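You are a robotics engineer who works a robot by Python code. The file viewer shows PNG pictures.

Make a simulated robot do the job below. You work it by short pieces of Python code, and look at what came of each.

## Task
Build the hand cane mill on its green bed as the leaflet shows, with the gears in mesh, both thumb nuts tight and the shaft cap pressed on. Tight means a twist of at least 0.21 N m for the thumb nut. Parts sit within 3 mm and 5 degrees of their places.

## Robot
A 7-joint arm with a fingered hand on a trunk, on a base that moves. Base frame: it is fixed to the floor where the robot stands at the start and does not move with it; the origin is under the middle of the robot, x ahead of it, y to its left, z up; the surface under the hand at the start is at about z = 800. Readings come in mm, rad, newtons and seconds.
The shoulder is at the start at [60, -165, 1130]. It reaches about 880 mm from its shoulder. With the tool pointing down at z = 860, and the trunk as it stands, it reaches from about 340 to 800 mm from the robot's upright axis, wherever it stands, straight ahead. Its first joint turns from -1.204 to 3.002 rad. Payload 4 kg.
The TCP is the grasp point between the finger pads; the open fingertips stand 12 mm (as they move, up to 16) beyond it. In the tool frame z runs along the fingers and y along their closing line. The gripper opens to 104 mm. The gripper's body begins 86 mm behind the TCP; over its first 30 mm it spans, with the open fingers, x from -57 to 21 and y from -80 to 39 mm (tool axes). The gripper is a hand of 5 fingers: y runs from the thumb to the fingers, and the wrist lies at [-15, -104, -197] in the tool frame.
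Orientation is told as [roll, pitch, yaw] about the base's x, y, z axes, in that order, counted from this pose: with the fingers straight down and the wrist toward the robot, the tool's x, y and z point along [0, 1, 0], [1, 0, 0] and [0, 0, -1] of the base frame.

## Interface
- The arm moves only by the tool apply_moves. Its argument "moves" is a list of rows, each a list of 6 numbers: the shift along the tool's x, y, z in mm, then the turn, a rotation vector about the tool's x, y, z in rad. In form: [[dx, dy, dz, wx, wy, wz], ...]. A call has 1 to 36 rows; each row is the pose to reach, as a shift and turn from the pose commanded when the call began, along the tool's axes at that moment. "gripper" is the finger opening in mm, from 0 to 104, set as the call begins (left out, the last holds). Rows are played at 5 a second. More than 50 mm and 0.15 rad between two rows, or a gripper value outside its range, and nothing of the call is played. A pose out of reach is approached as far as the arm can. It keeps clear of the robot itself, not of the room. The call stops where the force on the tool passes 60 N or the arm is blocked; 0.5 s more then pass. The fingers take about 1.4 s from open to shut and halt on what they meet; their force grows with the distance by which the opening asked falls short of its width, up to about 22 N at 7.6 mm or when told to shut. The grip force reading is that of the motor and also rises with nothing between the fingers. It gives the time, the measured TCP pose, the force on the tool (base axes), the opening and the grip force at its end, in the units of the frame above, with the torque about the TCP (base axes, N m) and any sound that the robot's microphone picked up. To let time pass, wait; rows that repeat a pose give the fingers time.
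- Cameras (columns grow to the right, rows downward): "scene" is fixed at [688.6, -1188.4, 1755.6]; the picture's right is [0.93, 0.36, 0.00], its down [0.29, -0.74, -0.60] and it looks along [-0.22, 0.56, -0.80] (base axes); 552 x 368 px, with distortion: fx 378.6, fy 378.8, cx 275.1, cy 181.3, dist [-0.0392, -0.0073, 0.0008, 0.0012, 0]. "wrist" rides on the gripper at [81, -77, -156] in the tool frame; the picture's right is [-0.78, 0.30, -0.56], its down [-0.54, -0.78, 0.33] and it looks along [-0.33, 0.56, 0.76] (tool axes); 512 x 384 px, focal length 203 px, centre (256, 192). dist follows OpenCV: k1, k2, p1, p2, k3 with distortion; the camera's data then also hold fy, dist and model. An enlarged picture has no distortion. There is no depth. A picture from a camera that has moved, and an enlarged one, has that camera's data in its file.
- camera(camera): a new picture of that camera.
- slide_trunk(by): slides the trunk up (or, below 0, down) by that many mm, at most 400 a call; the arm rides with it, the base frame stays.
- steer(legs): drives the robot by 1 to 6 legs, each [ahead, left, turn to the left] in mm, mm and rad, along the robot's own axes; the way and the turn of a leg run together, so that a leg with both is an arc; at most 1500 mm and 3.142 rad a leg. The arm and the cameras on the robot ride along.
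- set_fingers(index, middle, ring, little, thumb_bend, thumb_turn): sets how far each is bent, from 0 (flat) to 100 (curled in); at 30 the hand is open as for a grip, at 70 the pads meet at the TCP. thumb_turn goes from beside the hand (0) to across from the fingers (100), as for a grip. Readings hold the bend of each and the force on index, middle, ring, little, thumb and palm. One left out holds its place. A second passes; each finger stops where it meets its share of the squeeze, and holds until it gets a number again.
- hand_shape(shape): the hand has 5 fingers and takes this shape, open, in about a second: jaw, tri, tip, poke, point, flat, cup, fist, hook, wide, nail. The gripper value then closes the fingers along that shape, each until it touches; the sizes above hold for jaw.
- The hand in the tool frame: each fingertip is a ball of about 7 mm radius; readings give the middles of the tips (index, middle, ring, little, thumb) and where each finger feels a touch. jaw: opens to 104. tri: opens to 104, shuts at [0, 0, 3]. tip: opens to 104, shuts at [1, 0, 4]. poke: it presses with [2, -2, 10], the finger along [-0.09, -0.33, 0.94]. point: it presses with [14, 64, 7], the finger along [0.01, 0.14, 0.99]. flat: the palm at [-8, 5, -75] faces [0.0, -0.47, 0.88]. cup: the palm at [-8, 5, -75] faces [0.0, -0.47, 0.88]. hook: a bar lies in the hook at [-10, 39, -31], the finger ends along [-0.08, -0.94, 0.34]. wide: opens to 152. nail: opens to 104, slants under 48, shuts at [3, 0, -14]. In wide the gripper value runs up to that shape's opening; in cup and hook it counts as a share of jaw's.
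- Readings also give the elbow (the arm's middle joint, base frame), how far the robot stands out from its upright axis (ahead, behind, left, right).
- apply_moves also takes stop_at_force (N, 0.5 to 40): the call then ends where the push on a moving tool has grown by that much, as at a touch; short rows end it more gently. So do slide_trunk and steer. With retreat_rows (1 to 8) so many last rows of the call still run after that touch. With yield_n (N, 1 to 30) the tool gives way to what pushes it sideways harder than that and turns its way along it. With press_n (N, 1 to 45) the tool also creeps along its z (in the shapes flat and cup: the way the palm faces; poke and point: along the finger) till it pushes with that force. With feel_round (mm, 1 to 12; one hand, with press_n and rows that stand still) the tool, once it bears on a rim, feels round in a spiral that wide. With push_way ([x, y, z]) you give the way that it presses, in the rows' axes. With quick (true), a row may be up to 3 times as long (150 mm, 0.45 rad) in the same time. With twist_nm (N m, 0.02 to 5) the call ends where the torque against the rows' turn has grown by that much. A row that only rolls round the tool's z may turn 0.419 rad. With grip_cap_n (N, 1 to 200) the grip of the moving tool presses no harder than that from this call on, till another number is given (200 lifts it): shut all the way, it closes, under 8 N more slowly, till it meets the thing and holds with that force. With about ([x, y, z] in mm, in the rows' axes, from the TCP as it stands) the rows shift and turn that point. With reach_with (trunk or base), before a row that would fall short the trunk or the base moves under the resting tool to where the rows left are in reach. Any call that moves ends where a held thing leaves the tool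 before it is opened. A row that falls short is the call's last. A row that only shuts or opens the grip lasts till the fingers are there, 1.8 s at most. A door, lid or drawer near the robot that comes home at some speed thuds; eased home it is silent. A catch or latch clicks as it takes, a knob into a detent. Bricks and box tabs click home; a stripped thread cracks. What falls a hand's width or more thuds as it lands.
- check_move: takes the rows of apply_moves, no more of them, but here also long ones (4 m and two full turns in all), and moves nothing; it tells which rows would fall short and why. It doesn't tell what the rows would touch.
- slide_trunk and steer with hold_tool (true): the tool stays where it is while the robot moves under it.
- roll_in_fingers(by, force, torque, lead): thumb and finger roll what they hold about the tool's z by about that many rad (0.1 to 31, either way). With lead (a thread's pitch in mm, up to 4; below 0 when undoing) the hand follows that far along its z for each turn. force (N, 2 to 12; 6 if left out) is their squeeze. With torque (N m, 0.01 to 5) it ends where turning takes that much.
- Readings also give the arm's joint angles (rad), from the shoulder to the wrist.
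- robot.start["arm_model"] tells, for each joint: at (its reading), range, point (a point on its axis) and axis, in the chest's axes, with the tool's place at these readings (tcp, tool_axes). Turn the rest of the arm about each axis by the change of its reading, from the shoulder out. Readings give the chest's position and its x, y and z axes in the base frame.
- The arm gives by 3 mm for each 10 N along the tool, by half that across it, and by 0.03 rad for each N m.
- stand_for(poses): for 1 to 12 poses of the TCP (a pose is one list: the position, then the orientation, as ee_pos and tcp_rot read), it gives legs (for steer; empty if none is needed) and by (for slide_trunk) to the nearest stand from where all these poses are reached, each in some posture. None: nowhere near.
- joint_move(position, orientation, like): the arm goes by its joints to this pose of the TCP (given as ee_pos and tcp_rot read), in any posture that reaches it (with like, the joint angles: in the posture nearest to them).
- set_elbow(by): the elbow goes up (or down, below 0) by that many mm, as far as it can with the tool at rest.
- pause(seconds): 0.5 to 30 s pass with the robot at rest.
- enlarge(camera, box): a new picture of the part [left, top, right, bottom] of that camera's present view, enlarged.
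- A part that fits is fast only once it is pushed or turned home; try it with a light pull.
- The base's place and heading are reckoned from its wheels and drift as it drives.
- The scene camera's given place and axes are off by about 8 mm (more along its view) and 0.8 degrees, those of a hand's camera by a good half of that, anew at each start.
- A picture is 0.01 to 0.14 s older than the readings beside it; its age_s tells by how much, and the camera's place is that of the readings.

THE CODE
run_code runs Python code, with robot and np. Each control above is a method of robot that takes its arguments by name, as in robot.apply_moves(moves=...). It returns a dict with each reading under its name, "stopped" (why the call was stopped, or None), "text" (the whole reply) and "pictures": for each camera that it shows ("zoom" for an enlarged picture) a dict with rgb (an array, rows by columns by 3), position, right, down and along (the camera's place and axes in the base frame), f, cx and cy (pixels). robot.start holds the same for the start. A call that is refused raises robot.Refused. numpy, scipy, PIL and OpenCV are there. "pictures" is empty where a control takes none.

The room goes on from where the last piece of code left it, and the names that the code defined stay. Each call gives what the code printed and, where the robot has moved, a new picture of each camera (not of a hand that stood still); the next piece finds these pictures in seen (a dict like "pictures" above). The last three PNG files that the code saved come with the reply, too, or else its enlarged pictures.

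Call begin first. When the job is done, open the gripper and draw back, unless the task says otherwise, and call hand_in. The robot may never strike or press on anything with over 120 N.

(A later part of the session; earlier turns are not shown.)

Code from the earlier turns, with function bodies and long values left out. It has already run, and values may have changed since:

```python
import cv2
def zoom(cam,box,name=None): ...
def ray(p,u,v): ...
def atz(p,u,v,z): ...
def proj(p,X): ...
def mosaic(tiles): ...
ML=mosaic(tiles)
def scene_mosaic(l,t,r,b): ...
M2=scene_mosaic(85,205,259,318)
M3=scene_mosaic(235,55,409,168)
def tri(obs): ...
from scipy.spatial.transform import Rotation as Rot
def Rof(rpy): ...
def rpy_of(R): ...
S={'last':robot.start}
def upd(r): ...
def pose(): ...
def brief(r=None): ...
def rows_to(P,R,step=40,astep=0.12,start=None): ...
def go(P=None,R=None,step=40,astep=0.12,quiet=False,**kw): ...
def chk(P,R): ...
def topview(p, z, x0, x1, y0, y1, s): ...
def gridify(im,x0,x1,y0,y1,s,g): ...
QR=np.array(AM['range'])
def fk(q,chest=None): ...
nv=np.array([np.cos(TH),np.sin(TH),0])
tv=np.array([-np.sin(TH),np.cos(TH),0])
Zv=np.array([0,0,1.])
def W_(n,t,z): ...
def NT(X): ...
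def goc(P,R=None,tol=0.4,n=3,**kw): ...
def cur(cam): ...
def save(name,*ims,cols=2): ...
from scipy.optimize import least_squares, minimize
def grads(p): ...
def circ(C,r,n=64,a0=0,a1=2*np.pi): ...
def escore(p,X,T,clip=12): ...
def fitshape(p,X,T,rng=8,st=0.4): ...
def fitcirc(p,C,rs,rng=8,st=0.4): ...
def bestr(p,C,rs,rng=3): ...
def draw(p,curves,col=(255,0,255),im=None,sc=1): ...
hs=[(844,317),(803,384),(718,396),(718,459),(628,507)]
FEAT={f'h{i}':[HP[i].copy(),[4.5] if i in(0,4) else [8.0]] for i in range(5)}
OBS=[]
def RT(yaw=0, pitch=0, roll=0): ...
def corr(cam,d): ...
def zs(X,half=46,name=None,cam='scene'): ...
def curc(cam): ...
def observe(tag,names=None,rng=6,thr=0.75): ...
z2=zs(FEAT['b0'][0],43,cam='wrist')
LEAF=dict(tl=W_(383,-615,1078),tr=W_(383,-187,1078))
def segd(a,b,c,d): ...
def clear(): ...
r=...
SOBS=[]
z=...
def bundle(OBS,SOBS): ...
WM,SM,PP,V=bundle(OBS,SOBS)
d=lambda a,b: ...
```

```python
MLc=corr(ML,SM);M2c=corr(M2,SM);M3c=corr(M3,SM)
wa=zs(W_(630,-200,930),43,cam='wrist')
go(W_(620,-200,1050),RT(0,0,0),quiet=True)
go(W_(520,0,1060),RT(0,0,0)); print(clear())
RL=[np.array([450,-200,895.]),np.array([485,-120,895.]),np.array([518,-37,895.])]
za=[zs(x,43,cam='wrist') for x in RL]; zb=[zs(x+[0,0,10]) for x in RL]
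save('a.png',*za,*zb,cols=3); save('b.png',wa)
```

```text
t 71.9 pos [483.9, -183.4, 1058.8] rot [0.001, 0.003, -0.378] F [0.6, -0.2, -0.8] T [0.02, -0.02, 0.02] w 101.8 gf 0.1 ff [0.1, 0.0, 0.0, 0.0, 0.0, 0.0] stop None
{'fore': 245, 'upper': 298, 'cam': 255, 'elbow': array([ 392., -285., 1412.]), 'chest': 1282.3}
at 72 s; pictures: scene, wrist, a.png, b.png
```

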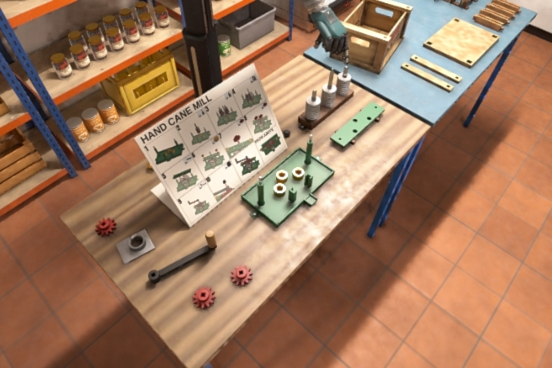

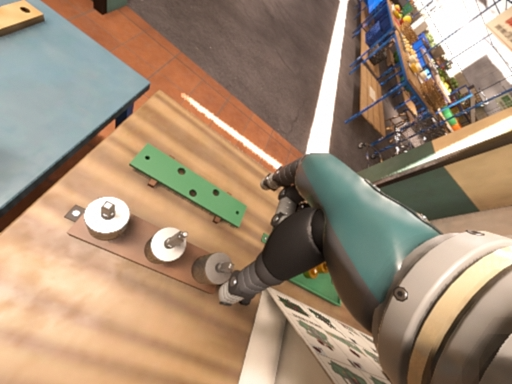

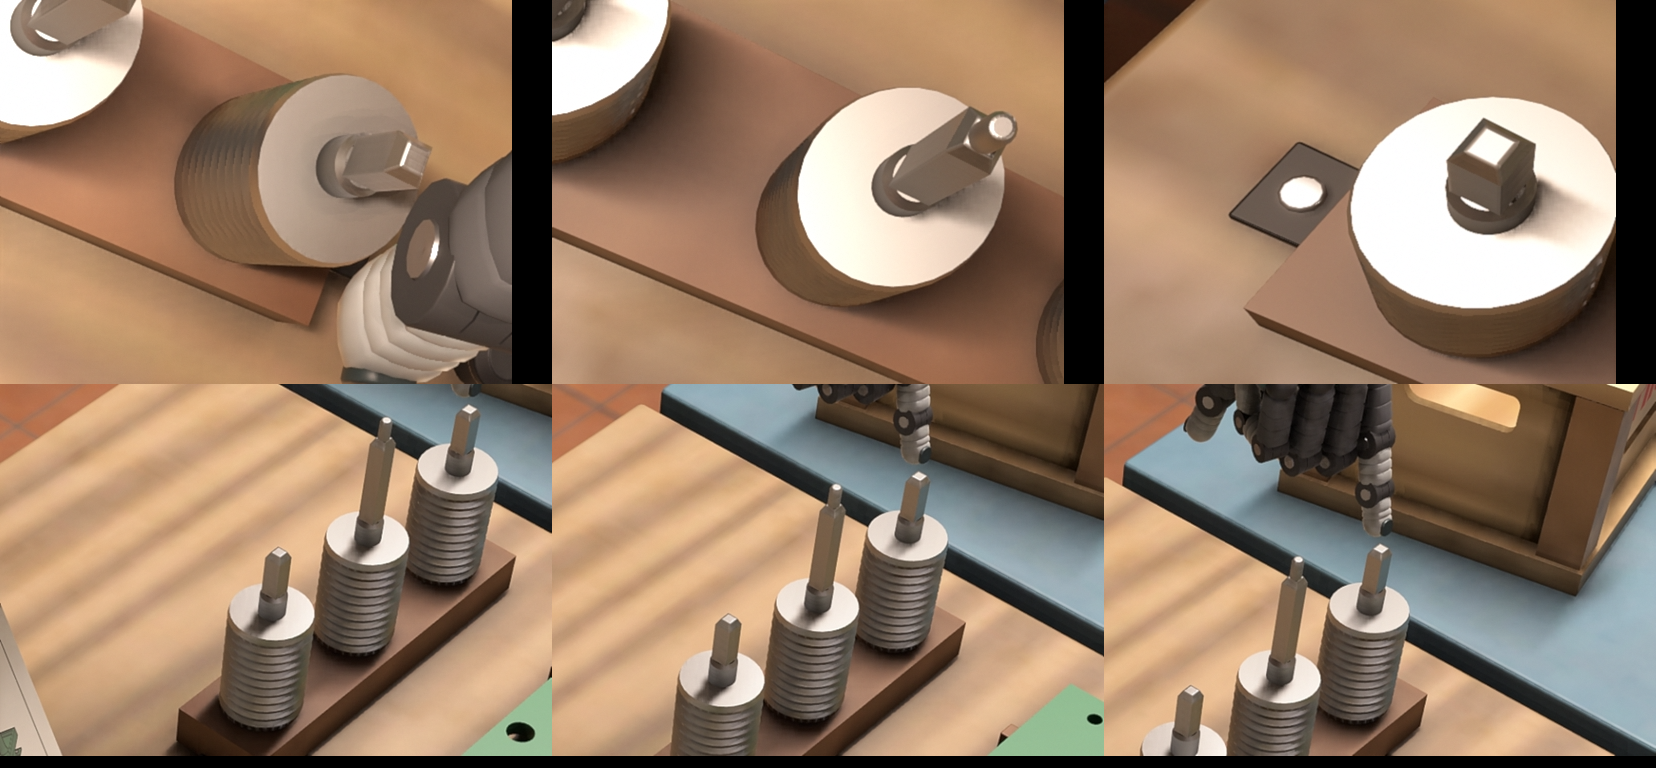

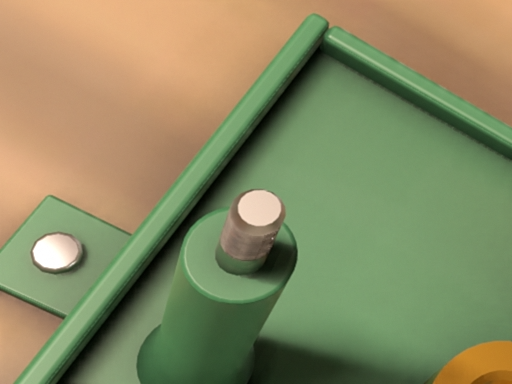

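```python
def fit3(views,C,rs,zr=4):
    best=None
    XT=[circ([0,0,0],r,64) for r in np.atleast_1d(rs)]; X=np.vstack([x for x,t in XT]); T=np.vstack([t for x,t in XT])
    o=[]
    for p in views:
        c,s=fitcirc(p,atz(p,*proj(p,C),C[2]),rs,zr); o.append((p,*proj(p,c)))
    return tri(o)
RT_=[]
for i,(a,b) in enumerate([((339,170),(271,228)),((348,186),(265,222)),((381,202),(266,224))]):
    C,res=tri([(za[i],*a),(zb[i],*b)]); r=bestr(za[i],C,np.arange(22,26,0.25),4)
    C,res=fit3([za[i],zb[i]],C,[r[1]]); print('top',i,C,NT(C),res,r); RT_.append(C)
for i,(a,b) in enumerate([((412,157),(279,168)),((449,126),(284,103)),((386,146),(277,165))]):
    C,res=tri([(za[i],*a),(zb[i],*b)]); print('tip',i,C,NT(C),res)
C,res=tri([(wa,259,208),(MLc,1108,488)]); print('stud top',C,NT(C),res)
C,res=tri([(wa,240,256),(MLc,1103,524)]); print('post top',C,NT(C),res); print(bestr(wa,C,np.arange(7,11,0.25)))
print('stud L',NT(atz(MLc,809,736,C[2]+22)))
print('bed rivet',NT(tri([(wa,56,251),(MLc,1147,624)])[0]))
ims=[]
for i in range(3):
    C=RT_[i]
    ims.append(draw(zb[i],[circ(C,24)[0],circ(C-[0,0,70],24)[0]]+[C+[0,0,h] for h in range(0,100,10)],sc=1))
save('a.png',*ims,cols=3)
```

```text
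top 0 [ 456.5 -223.2  897. ] [506.6 -38.9 897. ] [0. 0.] ((array([ 456.6, -223.7,  895.8]), np.float64(0.7104485244508357)), np.float64(24.0))
top 1 [ 488.3 -141.4  897.3] [506.   48.8 897.3] [0. 0.] ((array([ 488.6, -141.8,  895.2]), np.float64(0.8191706228927454)), np.float64(24.0))
top 2 [519.9 -59.9 898. ] [505.3 136.3 898. ] [0. 0.] ((array([520.3, -59.8, 896.3]), np.float64(0.8190629309448272)), np.float64(24.0))
tip 0 [ 456.7 -222.6  938.7] [506.6 -38.3 938.7] [0. 0.]
tip 1 [ 488.4 -141.2  978.4] [506.   49.1 978.4] [0.1 0.1]
tip 2 [520.2 -59.4 939.1] [505.4 136.8 939.1] [0.2 0.2]
stud top [ 508.5 -418.7  936.1] [ 627.1 -201.5  936.1] [0.8 0.8]
post top [ 507.9 -418.7  909.3] [ 626.6 -201.6  909.3] [1. 1.]
((array([ 507.5, -419.3,  909.3]), np.float64(0.6269821412480167)), np.float64(8.75))
stud L [ 626.9 -414.7  931.3]
bed rivet [ 637.  -162.1  805.1]
at 72 s; pictures: a.png
```

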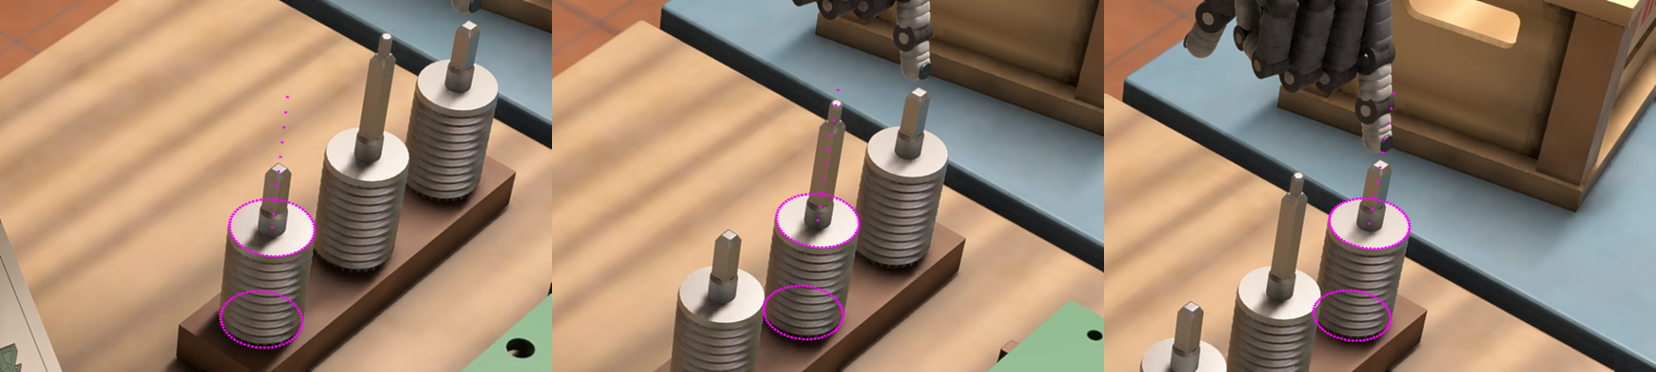

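```python
def poly(pts,n=10,close=True,trim=0.12):
    pts=np.asarray(pts,float); X=[];T=[]
    for i in range(len(pts) if close else len(pts)-1):
        a,b=pts[i],pts[(i+1)%len(pts)]; s=np.linspace(trim,1-trim,n)[:,None]; X.append(a+(b-a)*s); T.append(np.tile((b-a)/np.linalg.norm(b-a),(n,1)))
    return np.vstack(X),np.vstack(T)
def dirv(a): a=np.radians(a); return nv*np.cos(a)+tv*np.sin(a)
def sq(C,side,a,n=10): return poly([np.asarray(C)+dirv(a+45+90*k)*side/np.sqrt(2) for k in range(4)],n)
def fitsq(p,C,sides,rng=1.5,angs=np.arange(-45,45,2.)):
    best=(0,)
    for s_ in sides:
        for a in angs:
            d,s=fitshape(p,*sq(C,s_,a),rng,0.3)
            if s>best[0]: best=(s,np.asarray(C)+d,s_,a)
    return best
def rect_view(p,C,half=20,s=0.1):
    # top view in the table frame: up=+n, left=+t
    g=np.arange(half,-half,-s); X=np.asarray(C)+g[:,None,None]*nv+g[None,:,None]*tv
    uv=proj(p,X).astype(np.float32); im=cv2.remap(p['rgb'],uv[...,0],uv[...,1],cv2.INTER_CUBIC)
    c=int(round(half/s))
    for k in range(-int(half//5),int(half//5)+1):
        o=c+int(round(k*5/s)); L=6 if k%2 else 12
        cv2.line(im,(o,0),(o,L),(0,255,255),1); cv2.line(im,(0,o),(L,o),(0,255,255),1)
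    cv2.drawMarker(im,(c,c),(255,0,255),cv2.MARKER_CROSS,10,1)
    return im
print(fitsq(za[0],[456.7,-222.6,938.7],[5,5.5,6,6.5])); print(fitsq(za[2],[520.2,-59.4,939.1],[5,5.5,6,6.5]))
ims=[rect_view(za[0],[456.7,-222.6,938.7],15,0.08),rect_view(za[1],[488.4,-141.2,963],15,0.08),rect_view(za[2],[520.2,-59.4,939.1],15,0.08)]
G0={}
for k,(u,v) in dict(A=(114,117),B=(704,530),C=(928,398)).items():
    G0[k]=atz(M2c,u,v,822); z=zs(G0[k]); ims.append(rect_view(z,atz(z,*proj(z,G0[k]),810),37.5,0.2)); print(k,NT(G0[k]))
z=zs(atz(M2c,410,413,822)); 
save('a.png',*ims,cols=3); save('b.png',rect_view(M2c,atz(M2c,560,330,812),130,0.25))
```

```text
(np.float64(0.699733449677607), array([ 456.1, -223.8,  938.7]), 5.5, np.float64(1.0))
(np.float64(0.8808847973854785), array([520. , -59.5, 939.1]), 5.5, np.float64(1.0))
A [ 361.4 -783.2  822. ]
B [ 722.9 -719.6  822. ]
C [ 748.9 -612.4  822. ]
at 72 s; pictures: a.png, b.png
```

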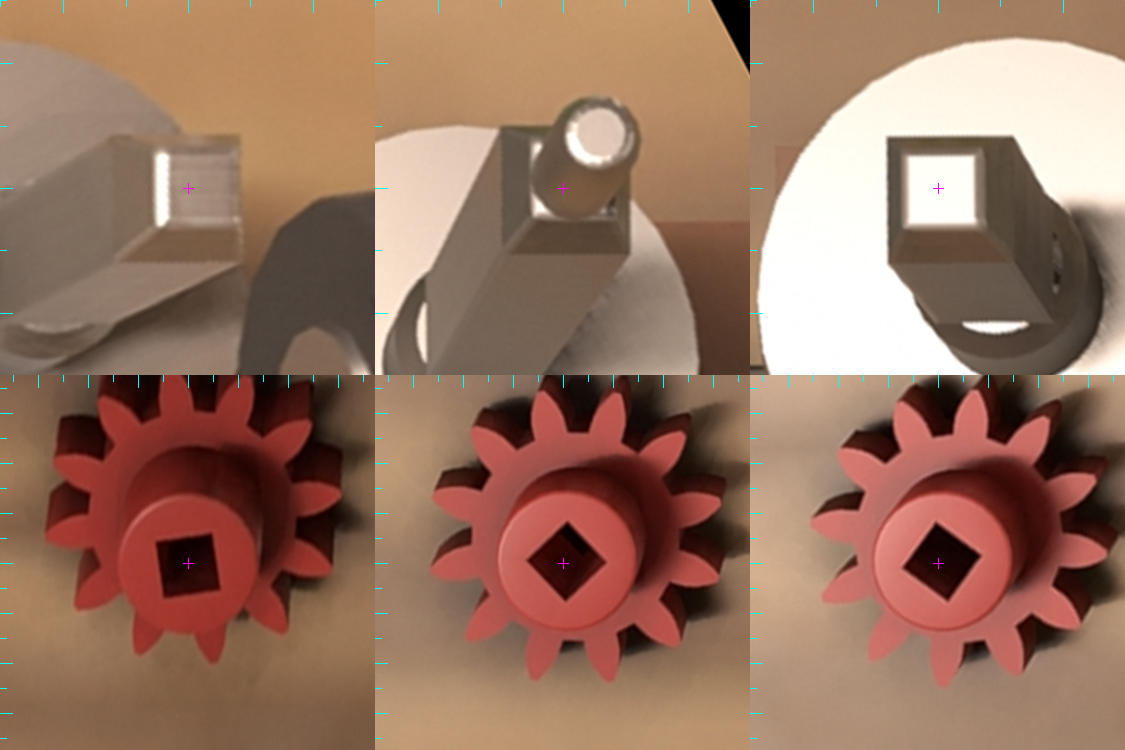

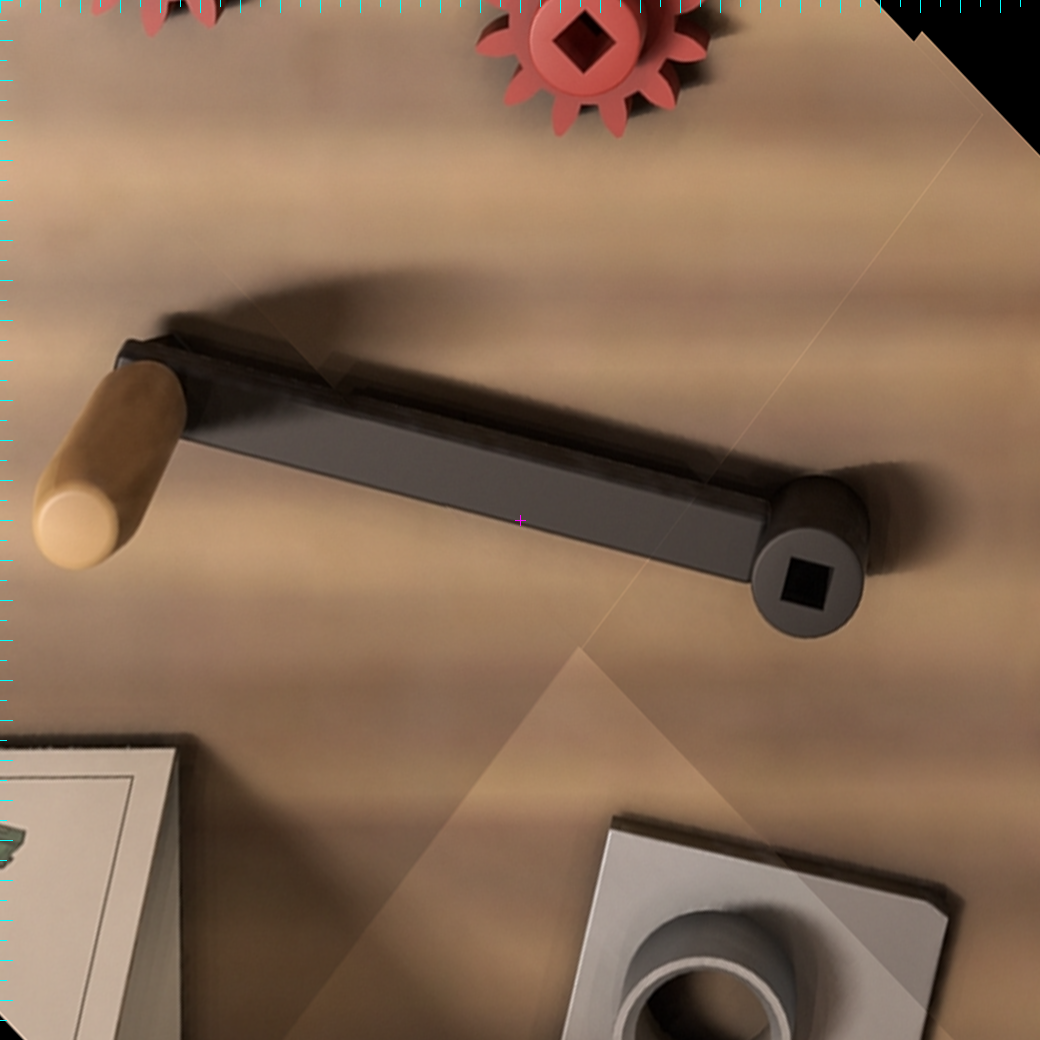

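```python
upd(robot.hand_shape(shape='tri'))
def grip(w,n=3,**kw):
    r=upd(robot.apply_moves(moves=[[0]*6]*n,gripper=w,**kw)); brief(r); return r
def tips():
    p,R=pose(); return np.array([p+R@np.array(f) for f in S['last']['fingertips']])
grip(40)
RB=RT(np.radians(0.5))
P1=np.array([488.4,-141.3,945.])
goc(P1+[0,0,55],RB,tol=0.8)
goc(P1,RB,tol=0.8,stop_at_force=6); print(clear()); print([NT(x) for x in tips()])
save('a.png',zs(P1),zs(P1,50,cam='wrist'))
```

```text
t 75.4 pos [483.7, -183.9, 1059.0] rot [0.001, 0.003, -0.378] F [0.5, 0.9, 0.4] T [-0.03, -0.02, 0.0] w 41.1 gf 0.1 ff [0.0, 0.0, 0.1, 0.0, 0.1, 0.1] stop None
t 77.8 pos [488.5, -141.9, 1000.6] rot [0.002, 0.006, -0.367] F [0.7, -0.6, -1.0] T [0.02, 0.0, -0.02] w 41.1 gf 0.1 ff [0.0, 0.1, 0.0, 0.1, 0.0, 0.1] stop None
t 81.0 pos [488.6, -143.4, 961.2] rot [0.008, 0.002, -0.366] F [0.4, -0.5, 0.5] T [0.01, 0.02, -0.02] w 41.1 gf 0.0 ff [0.1, 0.0, 0.0, 0.1, 0.0, 0.0] stop None
{'fore': 212, 'upper': 275, 'cam': 232, 'elbow': array([ 436., -195., 1383.]), 'chest': 1281.5}
[array([533.8,  55.6, 957.3]), array([534.2,  37.8, 956.7]), array([ 499.8,   21.8, 1016.2]), array([ 499.2,   10. , 1022.1]), array([479.9,  46.4, 958.3])]
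at 81 s; pictures: scene, wrist, a.png
```

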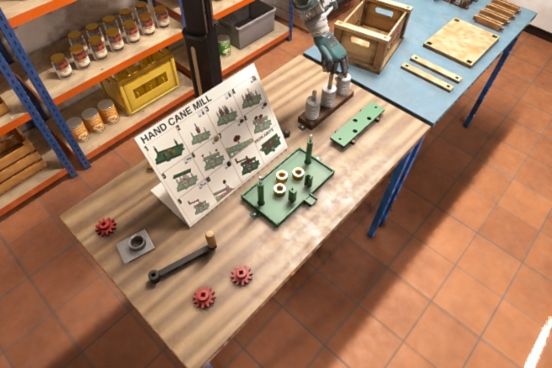

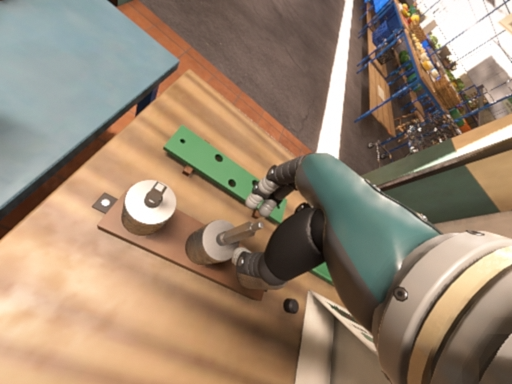

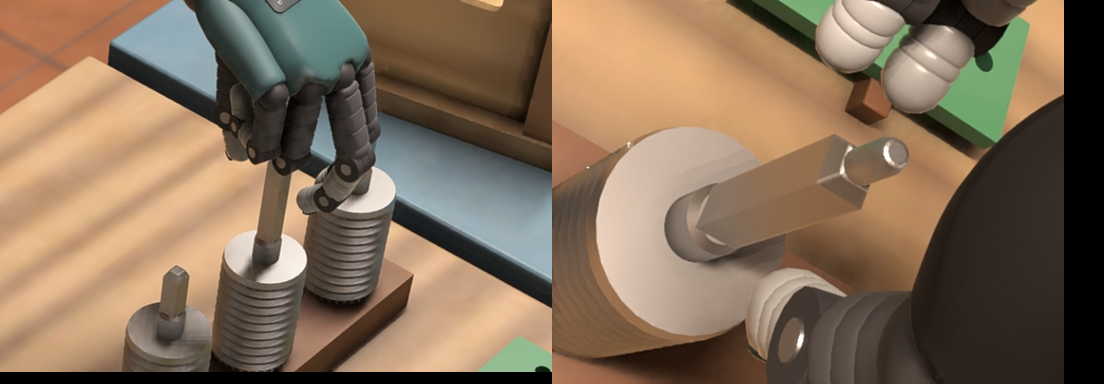

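```python
print(S['last']['text']); print(chk(P1,RB))
```

```text
t: 81.0
ee_pos: [488.6, -143.4, 961.2]
tcp_rot: [0.008, 0.002, -0.366]
force: [0.4, -0.5, 0.5]
ft_torque: [0.01, 0.02, -0.02]
width: 41.1
gripper_force: 0.0
shape: tri
bend: [55.0, 55.0, 95.0, 96.0, 54.0, 100.0]
finger forces: [0.1, 0.0, 0.0, 0.1, 0.0, 0.0]
fingertips: [[8.2, 26.9, 3.9], [-9.7, 27.1, 4.4], [-24.8, -7.6, -55.2], [-36.5, -8.4, -61.2], [-0.4, -27.1, 3.0]]
joint angles: [-1.161, 2.555, 0.628, 2.155, 0.763, -1.098, 2.244]
elbow: [333.1, -342.6, 1383.3]
out of reach, approached as far as the arm can: row 1 (row 1: joint 1, 2 at its end (1 is at the shoulder); short by 16.0 mm and 0.0 rad)
joints allow a turn about the tool's z of: [0.0, -2.269]
trunk travel left (down, up): [-779.0, 131.0]
robot x, y, heading: [0.1, -0.3, -0.003]
stands out: [547.0, 240.0, 240.0, 424.0]
chest position: [3.2, -2.3, 1281.5]
chest axes: [[1.0, 0.0, -0.0025], [0.0, 1.0, 0.0024], [0.0025, -0.0024, 1.0]]
would fall short: row 1 (row 1: joint 1, 2 at its end (1 is at the shoulder); short by 15.0 mm and 0.017 rad; another posture of the arm reaches the last pose; with reach_with the robot looks for a place from which the rows are in reach)
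fingertips at the last pose, as now bent (base frame): [[515.0, -145.0, 940.0], [508.0, -161.0, 940.0], [471.0, -164.0, 999.0], [466.0, -173.0, 1006.0], [460.0, -133.0, 941.0]]
at 81 s; pictures: scene, wrist
```

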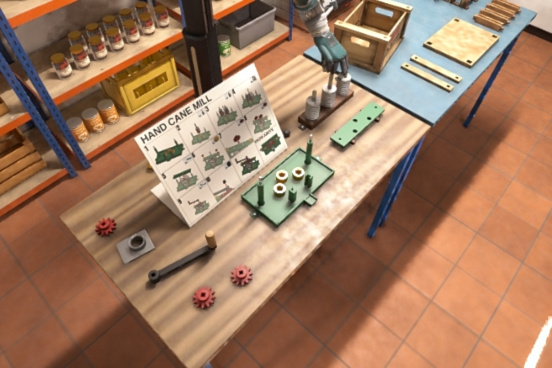

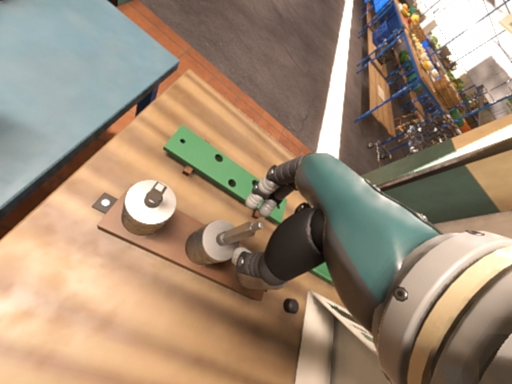

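```python
go(P1+[0,0,100],RB)
def ik(P,R,qs,chest=None,w=0.0):
    def f(q):
        p,Rq,_=fk(q,chest); return np.r_[(p-P)/100,Rot.from_matrix(R.T@Rq).as_rotvec(),1e-3*(q-qs)]
    s=least_squares(f,np.clip(qs,QR[:,0]+1e-3,QR[:,1]-1e-3),bounds=(QR[:,0],QR[:,1]),xtol=1e-6,ftol=1e-8,max_nfev=60)
    return s.x,np.linalg.norm(s.fun[:6])
def chest_at(x,y,hd,z): return np.array([x,y,z]),Rot.from_euler('z',hd).as_matrix()
def scan(P,R,chest=None,n=30,show=True):
    rg=np.random.default_rng(0); out=[]
    for i in range(n):
        q,e=ik(P,R,rg.uniform(QR[:,0],QR[:,1]),chest)
        if e<2e-3:
            _,_,pts=fk(q,chest); m=np.minimum(q-QR[:,0],QR[:,1]-q).min()
            c=min(segd(pts[3],pts[5],LEAF['tl'],LEAF['tr']),segd(pts[4],pts[5],LEAF['tl'],LEAF['tr']),segd(pts[1],pts[3],LEAF['tl'],LEAF['tr']))
            out.append((m,c,q,NT(pts[3])))
    out.sort(key=lambda o:o[3][2])
    if show:
        for m,c,q,e in out: print(f'm {m:.2f} clr {c:.0f}',np.array2string(q,precision=2),e.round())
    return out
_=scan(P1,RB); print(); _=scan(np.r_[PP['b0'][:2],950],RB)
```

```text
t 82.1 pos [485.5, -142.8, 1042.9] rot [-0.003, 0.001, -0.368] F [0.1, -0.2, 0.2] T [-0.02, -0.01, 0.02] w 41.1 gf 0.1 ff [0.0, 0.1, 0.1, 0.0, 0.0, 0.0] stop None
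m 0.28 clr 163 [ 0.17  0.11 -0.22  2.13 -0.21 -1.72  0.52] [ 201. -131.  953.]
m 0.25 clr 200 [ 0.14 -0.16 -0.06  2.13 -0.38 -1.64  0.25] [158. -55. 953.]
m 0.25 clr 121 [ 0.24  0.33 -0.38  2.13 -0.05 -1.76  0.76] [ 244. -189.  973.]
m 0.01 clr 221 [ 0.14 -0.39  0.09  2.13 -0.51 -1.53  0.03] [130.  12. 974.]
m 0.31 clr 21 [ 0.55  0.71 -0.83  2.13  0.28 -1.7   1.26] [ 335. -270. 1063.]
m 0.00 clr 21 [ 0.55  0.72 -0.84  2.13 -2.86  1.7  -1.88] [ 336. -271. 1064.]
m 0.35 clr 26 [ 0.68  0.79 -1.    2.13  0.35 -1.66  1.38] [ 357. -281. 1095.]
m 0.13 clr 43 [ 0.79  0.83 -1.14  2.13 -2.73  1.62 -1.67] [ 372. -285. 1120.]
m 0.13 clr 44 [ 0.8   0.83 -1.14  2.13 -2.73  1.62 -1.67] [ 373. -286. 1121.]
m 0.27 clr 105 [ 1.21  0.88 -1.63  2.13 -2.59  1.49 -1.41] [ 411. -282. 1201.]
m 0.39 clr 108 [ 1.23  0.88 -1.65  2.13  0.55 -1.48  1.74] [ 412. -281. 1204.]
m 0.39 clr 167 [ 1.67  0.78 -2.17  2.13 -2.47  1.29 -1.13] [ 437. -246. 1297.]
m 0.17 clr 192 [ 1.84  0.66 -2.4   2.13  0.71 -1.17  2.17] [ 442. -213. 1344.]
m 0.03 clr 207 [ 1.94  0.56 -2.53  2.13  0.73 -1.09  2.28] [ 441. -185. 1374.]

m 0.00 clr 12 [ 0.3   0.32  0.79  1.73 -2.86  1.58  2.75] [ 263. -202.  984.]
m 0.00 clr 12 [ 0.3   0.32  0.79  1.73 -2.86  1.58  2.75] [ 263. -202.  984.]
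m 0.09 clr 8 [ 0.22  0.4   0.72  1.73 -2.77  1.54  2.87] [ 247. -234.  987.]
m 0.39 clr 18 [ 0.46  0.19  0.94  1.73  0.1  -1.62 -0.6 ] [ 294. -145.  993.]
m 0.00 clr 6 [ 0.12  0.51  0.64  1.73 -2.66  1.48  3.  ] [ 231. -275.  997.]
m 0.00 clr 6 [ 0.12  0.51  0.64  1.73 -2.66  1.48  3.  ] [ 231. -275.  997.]
m 0.00 clr 6 [ 0.12  0.51  0.64  1.73 -2.66  1.48  3.  ] [ 231. -275.  997.]
m 0.60 clr 5 [ 0.04  0.61  0.57  1.73  0.57 -1.41 -0.03] [ 219. -309. 1013.]
m 0.78 clr 52 [-0.27  1.03  0.36  1.73  0.85 -1.09  0.37] [ 202. -414. 1117.]
m 0.34 clr 72 [-0.38  1.17  0.33  1.73 -2.23  0.96 -2.66] [ 208. -434. 1160.]
m 0.37 clr 122 [ 1.29 -0.03  1.72  1.73 -0.62 -1.37 -1.47] [ 425.  -19. 1185.]
m 0.00 clr 114 [-1.15  1.49  0.77  1.73  1.01 -0.66  0.77] [ 237. -447. 1265.]
m 0.67 clr 118 [ 1.44  1.63 -1.86  1.73 -2.13  0.62 -2.33] [ 242. -446. 1278.]
m 0.71 clr 121 [ 0.76  1.63 -1.22  1.73 -2.13  0.59 -2.29] [ 247. -444. 1290.]
m 0.71 clr 121 [ 0.72  1.63 -1.18  1.73 -2.13  0.59 -2.29] [ 248. -444. 1290.]
m 0.78 clr 122 [ 0.65  1.63 -1.12  1.73  1.01 -0.58  0.86] [ 248. -443. 1292.]
m 0.47 clr 144 [1.69 0.12 2.1  1.73 2.28 1.06 1.32] [ 450.  -58. 1313.]
m 0.45 clr 144 [ 1.72  0.13  2.12  1.73 -0.87 -1.04 -1.85] [ 450.  -63. 1321.]
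m 0.46 clr 143 [-0.61  2.11 -0.36  1.73  0.25 -0.18  2.13] [ 331. -362. 1411.]
m 0.46 clr 143 [-0.61  2.11 -0.36  1.73  0.25 -0.18  2.13] [ 331. -362. 1411.]
m 0.45 clr 143 [-0.61  2.11 -0.36  1.73  0.23 -0.18  2.15] [ 331. -361. 1412.]
m 0.00 clr 144 [ 2.22  0.6   2.57  1.73 -0.99 -0.45 -2.46] [ 405. -231. 1435.]
m 0.00 clr 144 [2.22 0.6  2.57 1.73 2.15 0.45 0.68] [ 405. -231. 1435.]
at 82 s; pictures: scene, wrist
```

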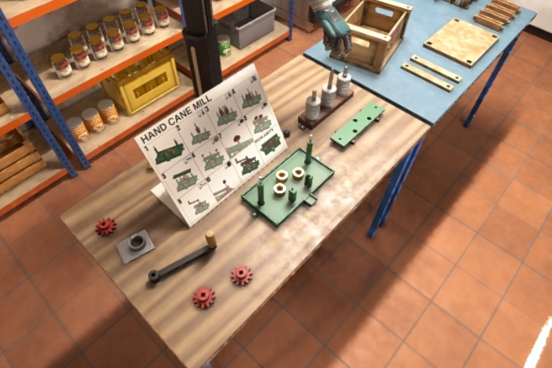

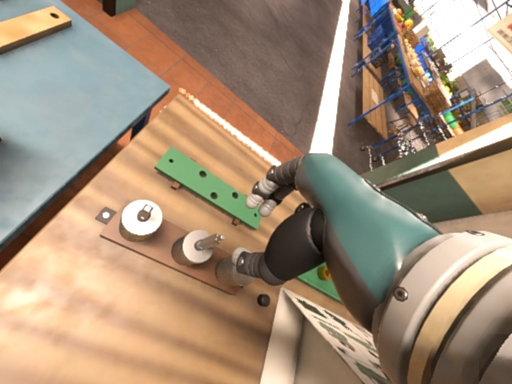

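```python
r=upd(robot.slide_trunk(by=105)); brief(r); print(clear())
PH=W_(560,-60,1190); go(PH,RB); print(clear(),S['last']['joint angles'])
o=scan(PH,RB)
```

```text
t 83.9 pos [486.6, -142.6, 1146.9] rot [-0.003, 0.003, -0.368] F [-0.3, 0.5, -0.5] T [-0.02, -0.01, 0.0] w 41.1 gf 0.0 ff [0.0, 0.1, 0.0, 0.0, 0.0, 0.1] stop None
{'fore': 344, 'upper': 395, 'cam': 345, 'elbow': array([ 411., -229., 1530.]), 'chest': 1388.3}
t 85.3 pos [496.4, -260.5, 1192.8] rot [-0.003, 0.003, -0.368] F [0.0, -0.1, -0.4] T [0.0, 0.0, -0.01] w 41.1 gf 0.0 ff [0.0, 0.0, 0.0, 0.0, 0.1, 0.1] stop None
{'fore': 339, 'upper': 402, 'cam': 339, 'elbow': array([ 345., -346., 1523.]), 'chest': 1388.6} [-0.688, 2.131, 0.515, 2.19, 1.068, -1.044, 1.607]
m 0.03 clr 207 [ 0.61 -0.19  0.38  2.18 -0.41 -1.98 -0.29] [ 290.    1. 1124.]
m 0.19 clr 148 [ 0.59  0.91 -0.35  2.18  0.65 -1.82  0.95] [ 342. -325. 1220.]
m 0.22 clr 161 [ 0.62  0.95 -0.4   2.18 -2.45  1.79 -2.15] [ 343. -334. 1234.]
m 0.24 clr 169 [ 0.64  0.98 -0.44  2.18  0.71 -1.77  1.02] [ 344. -340. 1243.]
m 0.26 clr 174 [ 0.66  1.   -0.46  2.18  0.72 -1.75  1.03] [ 345. -343. 1248.]
m 0.33 clr 235 [ 0.92  1.17 -0.82  2.18 -2.31  1.6  -1.95] [ 349. -368. 1311.]
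m 0.33 clr 252 [ 1.03  1.2  -0.95  2.18  0.86 -1.56  1.23] [ 350. -373. 1328.]
m 0.33 clr 314 [ 1.64  1.26 -1.66  2.18 -2.19  1.38 -1.78] [ 351. -379. 1396.]
m 0.33 clr 315 [ 1.66  1.26 -1.67  2.18 -2.19  1.38 -1.78] [ 351. -379. 1397.]
m 0.33 clr 316 [ 1.69  1.26 -1.71  2.18 -2.19  1.37 -1.77] [ 351. -379. 1401.]
m 0.00 clr 326 [-1.15  1.92  1.09  2.18  0.99 -1.28  1.43] [ 351. -375. 1434.]
m 0.01 clr 336 [ 2.4   1.07 -2.56  2.18  1.04 -1.08  1.57] [ 348. -354. 1504.]
m 0.33 clr 337 [-0.62  2.19  0.4   2.18  1.07 -0.95  1.65] [ 344. -333. 1543.]
m 0.05 clr 337 [-0.5   2.51  0.11  2.18  1.06 -0.64  1.89] [ 333. -257. 1621.]
m 0.00 clr 337 [-0.5   2.57  0.08  2.18  1.05 -0.59  1.94] [ 330. -243. 1631.]
m 0.00 clr 337 [-0.5   2.57  0.08  2.18  1.05 -0.59  1.94] [ 330. -243. 1631.]
at 85 s; pictures: scene, wrist
```

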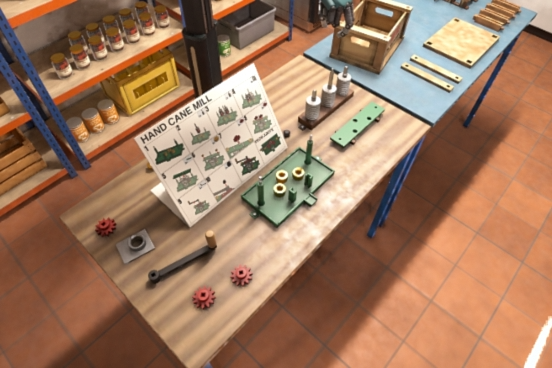

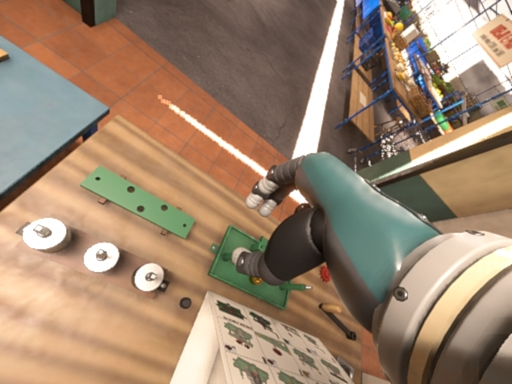

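```python
r=upd(robot.joint_move(position=list(map(float,PH)),orientation=list(map(float,rpy_of(RB))),like=[1.4,1.25,-1.38,2.18,0.92,-1.45,1.32])); brief(r); print(r['joint angles'],clear())
def st(): 
    r=S['last']; print('q',r['joint angles'],clear(),[l for l in r['text'].split('\n') if 'reach' in l or 'sound' in l or 'short' in l])
go(P1+[0,0,150],RB); st()
goc(P1+[0,0,55],RB,tol=0.8); st()
```

```text
t 89.7 pos [498.5, -263.0, 1190.8] rot [-0.003, 0.003, -0.371] F [-0.3, -0.2, -0.6] T [0.01, -0.03, 0.01] w 41.1 gf 0.0 ff [0.0, 0.0, 0.0, 0.0, 0.0, 0.0] stop None
[1.335, 1.23, -1.302, 2.18, 0.909, -1.485, 1.307] {'fore': 291, 'upper': 291, 'cam': 338, 'elbow': array([ 351., -373., 1367.]), 'chest': 1389.0}
t 91.5 pos [490.2, -141.3, 1092.5] rot [0.005, 0.0, -0.373] F [-0.6, -0.3, -0.1] T [0.02, -0.02, -0.01] w 41.1 gf 0.2 ff [0.1, 0.1, 0.0, 0.0, 0.0, 0.0] stop None
q [1.166, 0.883, -1.445, 2.175, 0.606, -1.606, 1.642] {'fore': 219, 'upper': 224, 'cam': 306, 'elbow': array([ 409., -285., 1300.]), 'chest': 1390.0} []
t 94.0 pos [487.7, -141.6, 1000.1] rot [-0.003, -0.002, -0.37] F [-0.8, -0.7, 0.3] T [0.0, -0.02, 0.01] w 41.1 gf 0.1 ff [0.1, 0.1, 0.1, 0.0, 0.1, 0.0] stop None
q [1.037, 0.841, -1.573, 2.047, 0.41, -1.459, 1.724] {'fore': 162, 'upper': 188, 'cam': 251, 'elbow': array([ 398., -276., 1265.]), 'chest': 1390.3} []
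at 94 s; pictures: scene, wrist
```

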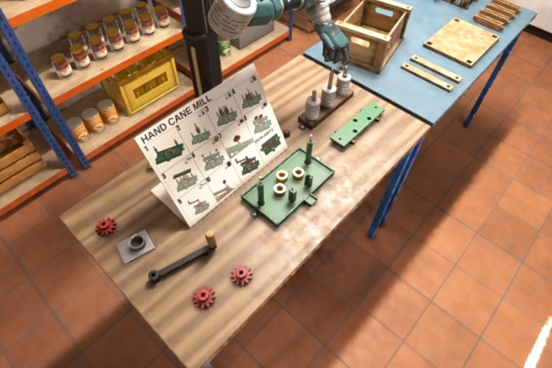

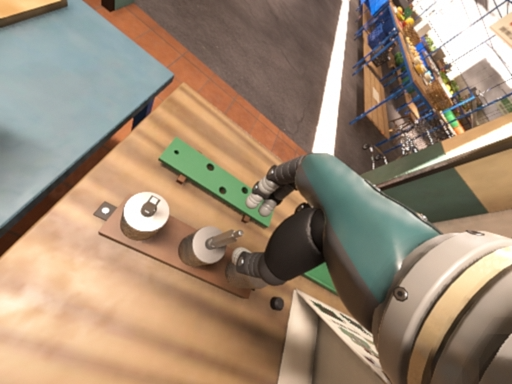

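```python
upd(robot.set_elbow(by=50)); st()
goc(P1,RB,tol=0.8,stop_at_force=6); st()
def intool(X): p,R=pose(); return R.T@(np.asarray(X)-p)
z=zs(RT_[1],43,cam='wrist'); c,s=fitcirc(z,RT_[1],[24],4); print(c,s,intool(c))
z2=zs(P1,50,cam='wrist')
save('a.png',zs(P1),draw(z2,[x for x in tips()]+[P1+[0,0,h] for h in (-47.7,-20,0,33.4)]))
```

```text
q [1.295, 0.815, -1.878, 2.049, 0.489, -1.381, 1.892] {'fore': 193, 'upper': 238, 'cam': 253, 'elbow': array([ 423., -261., 1312.]), 'chest': 1387.2} []
t 99.1 pos [488.6, -142.0, 943.9] rot [0.005, 0.007, -0.371] F [-0.9, -0.3, 0.1] T [-0.02, -0.01, 0.04] w 41.1 gf 0.0 ff [0.1, 0.0, 0.0, 0.1, 0.0, 0.1] stop None
q [1.196, 0.773, -1.906, 1.93, 0.398, -1.292, 1.932] {'fore': 158, 'upper': 213, 'cam': 229, 'elbow': array([ 418., -250., 1288.]), 'chest': 1387.3} []
[ 486.9 -140.9  897.3] 0.4945759739384323 [ 0.2 -1.7 46.6]
at 99 s; pictures: scene, wrist, a.png
```

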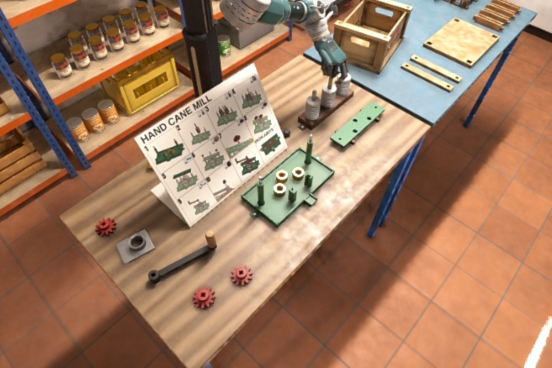

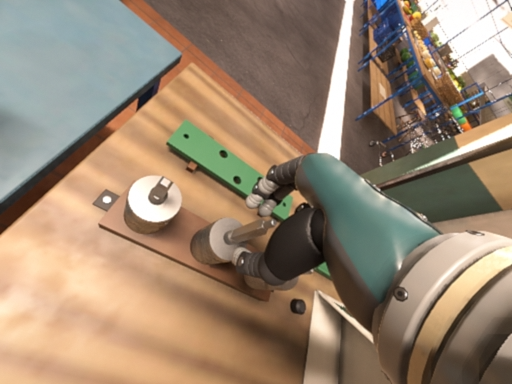

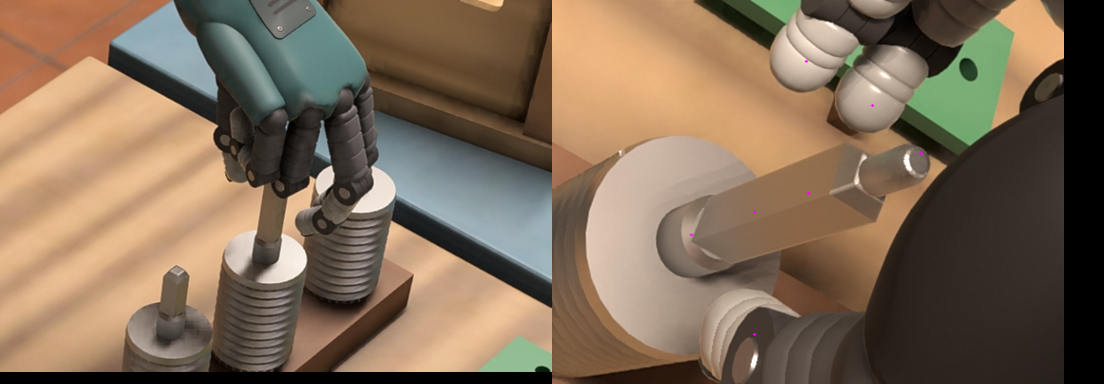

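```python
r=grip(0,6); print(r['fingertips'])
r=go(pose()[0]+[0,0,10],step=4); r=upd(robot.pause(seconds=1)); brief(r)
a=zs(P1-[0,0,40])
r=go(pose()[0]+[0,0,35],step=8); r=upd(robot.pause(seconds=1)); brief(r); print(r['fingertips'])
save('a.png',a,zs(P1-[0,0,20]),zs(pose()[0]-[0,0,30],60,cam='wrist'),cols=3)
```

```text
t 102.2 pos [489.7, -141.9, 944.3] rot [0.004, 0.005, -0.37] F [0.2, 1.8, 0.0] T [-0.06, -0.04, 0.06] w 4.0 gf 22.2 ff [7.5, 12.2, 0.0, 0.0, 13.8, 0.0] stop None
[[8.9, 2.2, 2.6], [-7.1, 8.8, 4.1], [-25.0, -7.0, -64.2], [-36.8, -6.5, -68.4], [-0.4, -10.4, 2.3]]
t 103.3 pos [487.4, -140.9, 951.6] rot [0.003, 0.008, -0.371] F [-0.6, -0.6, -10.0] T [0.05, -0.02, -0.02] w 1.9 gf 21.9 ff [0.0, 10.9, 0.0, 0.1, 18.0, 0.0] stop None
t 104.3 pos [487.6, -141.3, 951.4] rot [0.003, 0.006, -0.372] F [-0.3, -0.1, -10.2] T [-0.03, -0.02, 0.0] w 0.0 gf 22.7 ff [10.8, 20.5, 0.0, 0.0, 19.2, 0.0] stop None
t 105.8 pos [490.2, -142.0, 991.2] rot [0.008, 0.005, -0.372] F [-0.1, 0.0, -10.5] T [0.0, -0.02, 0.04] w 0.2 gf 22.6 ff [6.7, 17.6, 0.1, 0.0, 17.3, 0.0] stop None
t 106.8 pos [490.0, -141.9, 990.7] rot [0.007, 0.008, -0.372] F [0.0, -0.5, -10.2] T [0.01, -0.03, 0.01] w 1.2 gf 21.8 ff [6.2, 18.7, 0.1, 0.1, 18.1, 0.1] stop None
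[[7.5, -1.9, 0.9], [-9.6, 9.6, 4.7], [-26.4, -5.2, -64.8], [-37.2, -4.9, -69.9], [-0.4, -7.2, 1.5]]
at 107 s; pictures: scene, wrist, a.png
```

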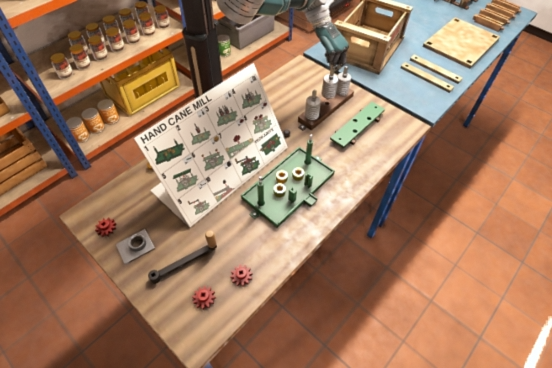

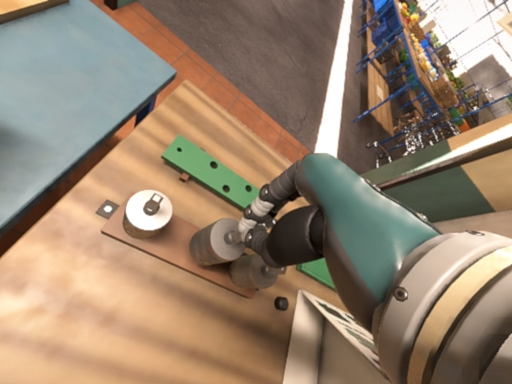

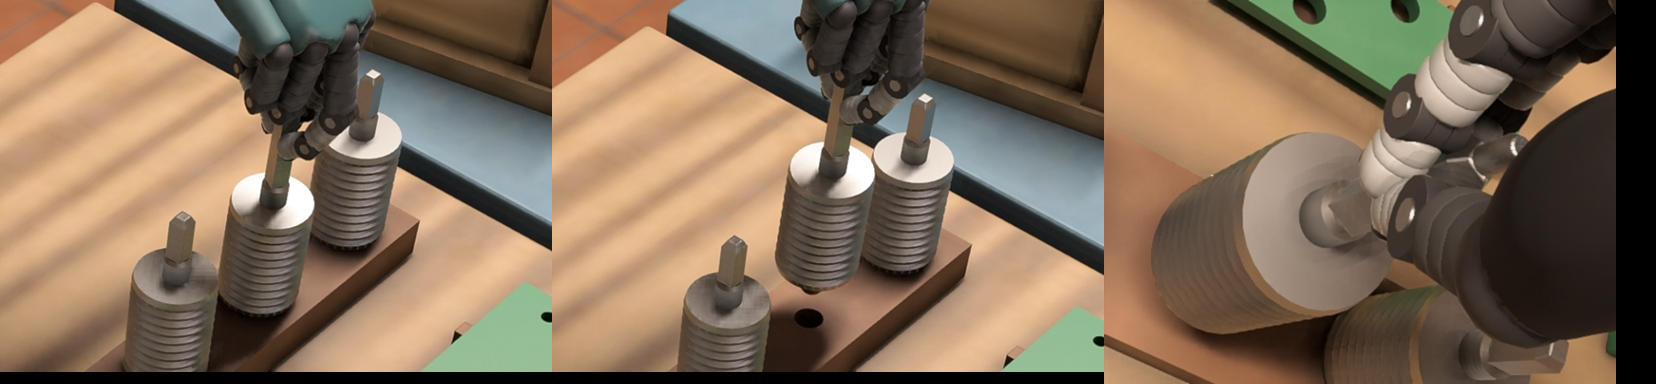

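```python
def frame_ax(ax):
    ax=ax/np.linalg.norm(ax); e1=np.cross(tv,ax); e1/=np.linalg.norm(e1); return e1,np.cross(ax,e1),ax
def roller_edges(p,C,ax,rt=24.0,rb=24.8,H=69):
    e1,e2,ax=frame_ax(ax); v=p['position']-C; vp=v-ax*(v@ax); D=np.linalg.norm(vp); a0=np.arctan2(vp@e2,vp@e1); da=np.arccos(rb/D)
    X=[];T=[]
    a=np.linspace(0,2*np.pi,60,endpoint=False); X.append(C+rt*(np.outer(np.cos(a),e1)+np.outer(np.sin(a),e2))); T.append(np.outer(-np.sin(a),e1)+np.outer(np.cos(a),e2))
    for s in(-1,1):
        e=np.cos(a0+s*da)*e1+np.sin(a0+s*da)*e2; h=np.linspace(4,H-3,25); X.append(C+rb*e-np.outer(h,ax)); T.append(np.tile(ax,(25,1)))
    a=a0+np.linspace(-da,da,30); X.append(C-ax*H+rb*(np.outer(np.cos(a),e1)+np.outer(np.sin(a),e2))); T.append(np.outer(-np.sin(a),e1)+np.outer(np.cos(a),e2))
    return np.vstack(X),np.vstack(T)
def optimize(score,x0,sig,iters=14,N=150,seed=0):
    rg=np.random.default_rng(seed); m=np.array(x0,float); C=np.diag(np.array(sig,float)**2); best=(score(m),m.copy())
    for it in range(iters):
        Xs=rg.multivariate_normal(m,C,N); Xs[0]=best[1]; s=np.array([score(x) for x in Xs]); i=np.argsort(-s)[:max(8,N//8)]
        if s[i[0]]>best[0]: best=(s[i[0]],Xs[i[0]].copy())
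        C=0.6*np.cov((Xs[i]-m).T,bias=True)+0.1*np.outer(Xs[i].mean(0)-m,Xs[i].mean(0)-m)+0.35*C; m=Xs[i].mean(0)
    r=minimize(lambda x:-score(x),best[1],method='Nelder-Mead',options=dict(initial_simplex=best[1]+np.vstack([np.zeros(len(m)),np.diag(np.array(sig)*0.1)]),xatol=0.01,fatol=1e-4,maxfev=500))
    return r.x,-r.fun
def axof(a,b): return Zv+np.tan(np.radians(a))*nv+np.tan(np.radians(b))*tv
def fit_roller(views,C0,sig=(2.5,2.5,1.5,2,2)):
    sc=lambda x: sum(escore(p,*roller_edges(p,x[:3],axof(*x[3:]))).mean() for p in views)/len(views)
    x,s=optimize(sc,np.r_[C0,0,0],sig,iters=20); ax=axof(*x[3:]); ax/=np.linalg.norm(ax)
    print('top',NT(x[:3]),'tilt n,t',x[3:],'pin',NT(x[:3]-ax*88),'score %.2f'%s)
    return x[:3],ax,[draw(p,[roller_edges(p,x[:3],ax)[0],x[:3]-np.outer([70,80,88],ax)]) for p in views]
r=upd(robot.pause(seconds=3)); brief(r); print(r['fingertips'])
C0=pose()[0]+pose()[1]@[-4,0,48]
vs=[zs(C0-[0,0,30]),zs(C0-[0,0,20],50,cam='wrist')]
C,ax,ims=fit_roller(vs,C0); print(intool(C)); save('a.png',*ims)
```

```text
t 109.8 pos [490.0, -141.9, 990.8] rot [0.007, 0.008, -0.372] F [-0.1, 0.4, -10.1] T [-0.01, -0.03, -0.02] w 1.0 gf 22.0 ff [6.2, 19.3, 0.1, 0.0, 18.1, 0.0] stop None
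[[7.5, -1.9, 0.9], [-8.9, 10.2, 3.7], [-26.4, -5.2, -64.8], [-37.2, -4.9, -69.9], [-0.4, -7.2, 1.5]]
top [508.5  43.8 941.2] tilt n,t [ 2.5 -1.6] pin [504.6  46.2 853.4] score 0.55
[-5.6  1.1 49.5]
at 110 s; pictures: scene, wrist, a.png
```

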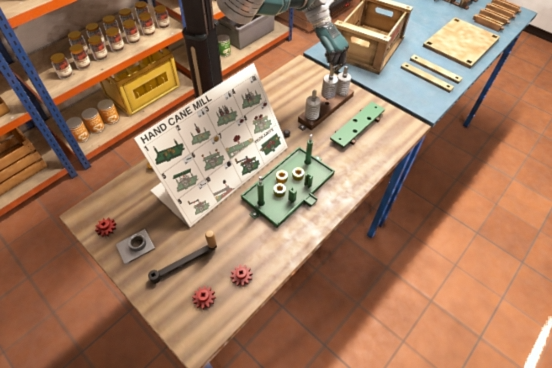

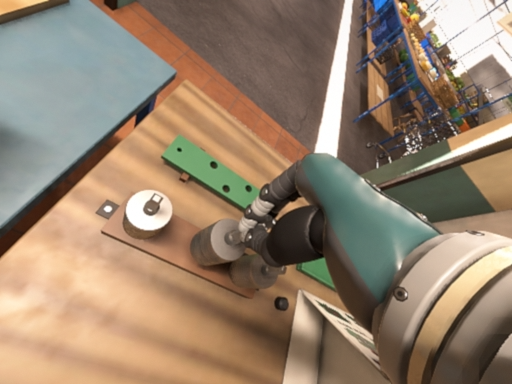

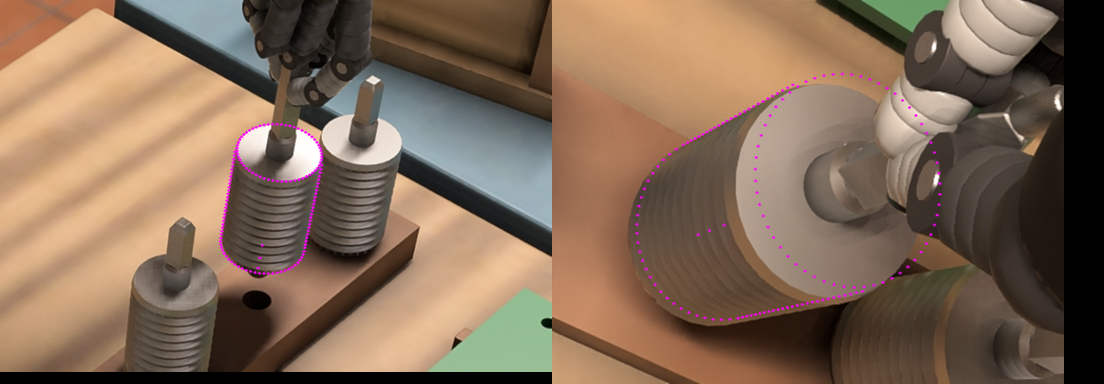

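```python
def fit_roller(views,C0,rng=8):
    C,res=fit3(views,C0,[24],rng); C,res=fit3(views,C,[24],2)
    best=max(((sum(escore(p,*roller_edges(p,C,axof(a,b))).mean() for p in views),a,b) for a in np.arange(-6,6.1,0.5) for b in np.arange(-6,6.1,0.5)))
    sc=lambda x: sum(escore(p,*roller_edges(p,x[:3],axof(*x[3:]))).mean() for p in views)/len(views)
    x,s=optimize(sc,np.r_[C,best[1:]],(0.5,0.5,0.5,0.5,0.5),iters=8); ax=axof(*x[3:]); ax/=np.linalg.norm(ax)
    print('res',res,'top',NT(x[:3]),'tilt n,t',x[3:],'pin',NT(x[:3]-ax*88),'score %.2f'%s)
    return x[:3],ax,[draw(p,[roller_edges(p,x[:3],ax)[0],x[:3]-np.outer([70,80,88],ax)]) for p in views]
C,ax,ims=fit_roller(vs,C0); print(intool(C)); 
h=zs(RT_[1]-[0,0,70]); print(bestr(h,atz(h,*proj(h,RT_[1]-[0,0,72]),825),np.arange(6,9,0.25),4))
save('a.png',*ims,h,cols=3)
```

```text
res [0.6 0.6] top [505.6  45.8 938.8] tilt n,t [ 1.3 -0.5] pin [503.5  46.5 850.8] score 0.57
[-3.5 -1.8 52. ]
((array([ 487.5, -138.8,  825. ]), np.float64(0.889351013560184)), np.float64(8.5))
at 110 s; pictures: a.png
```

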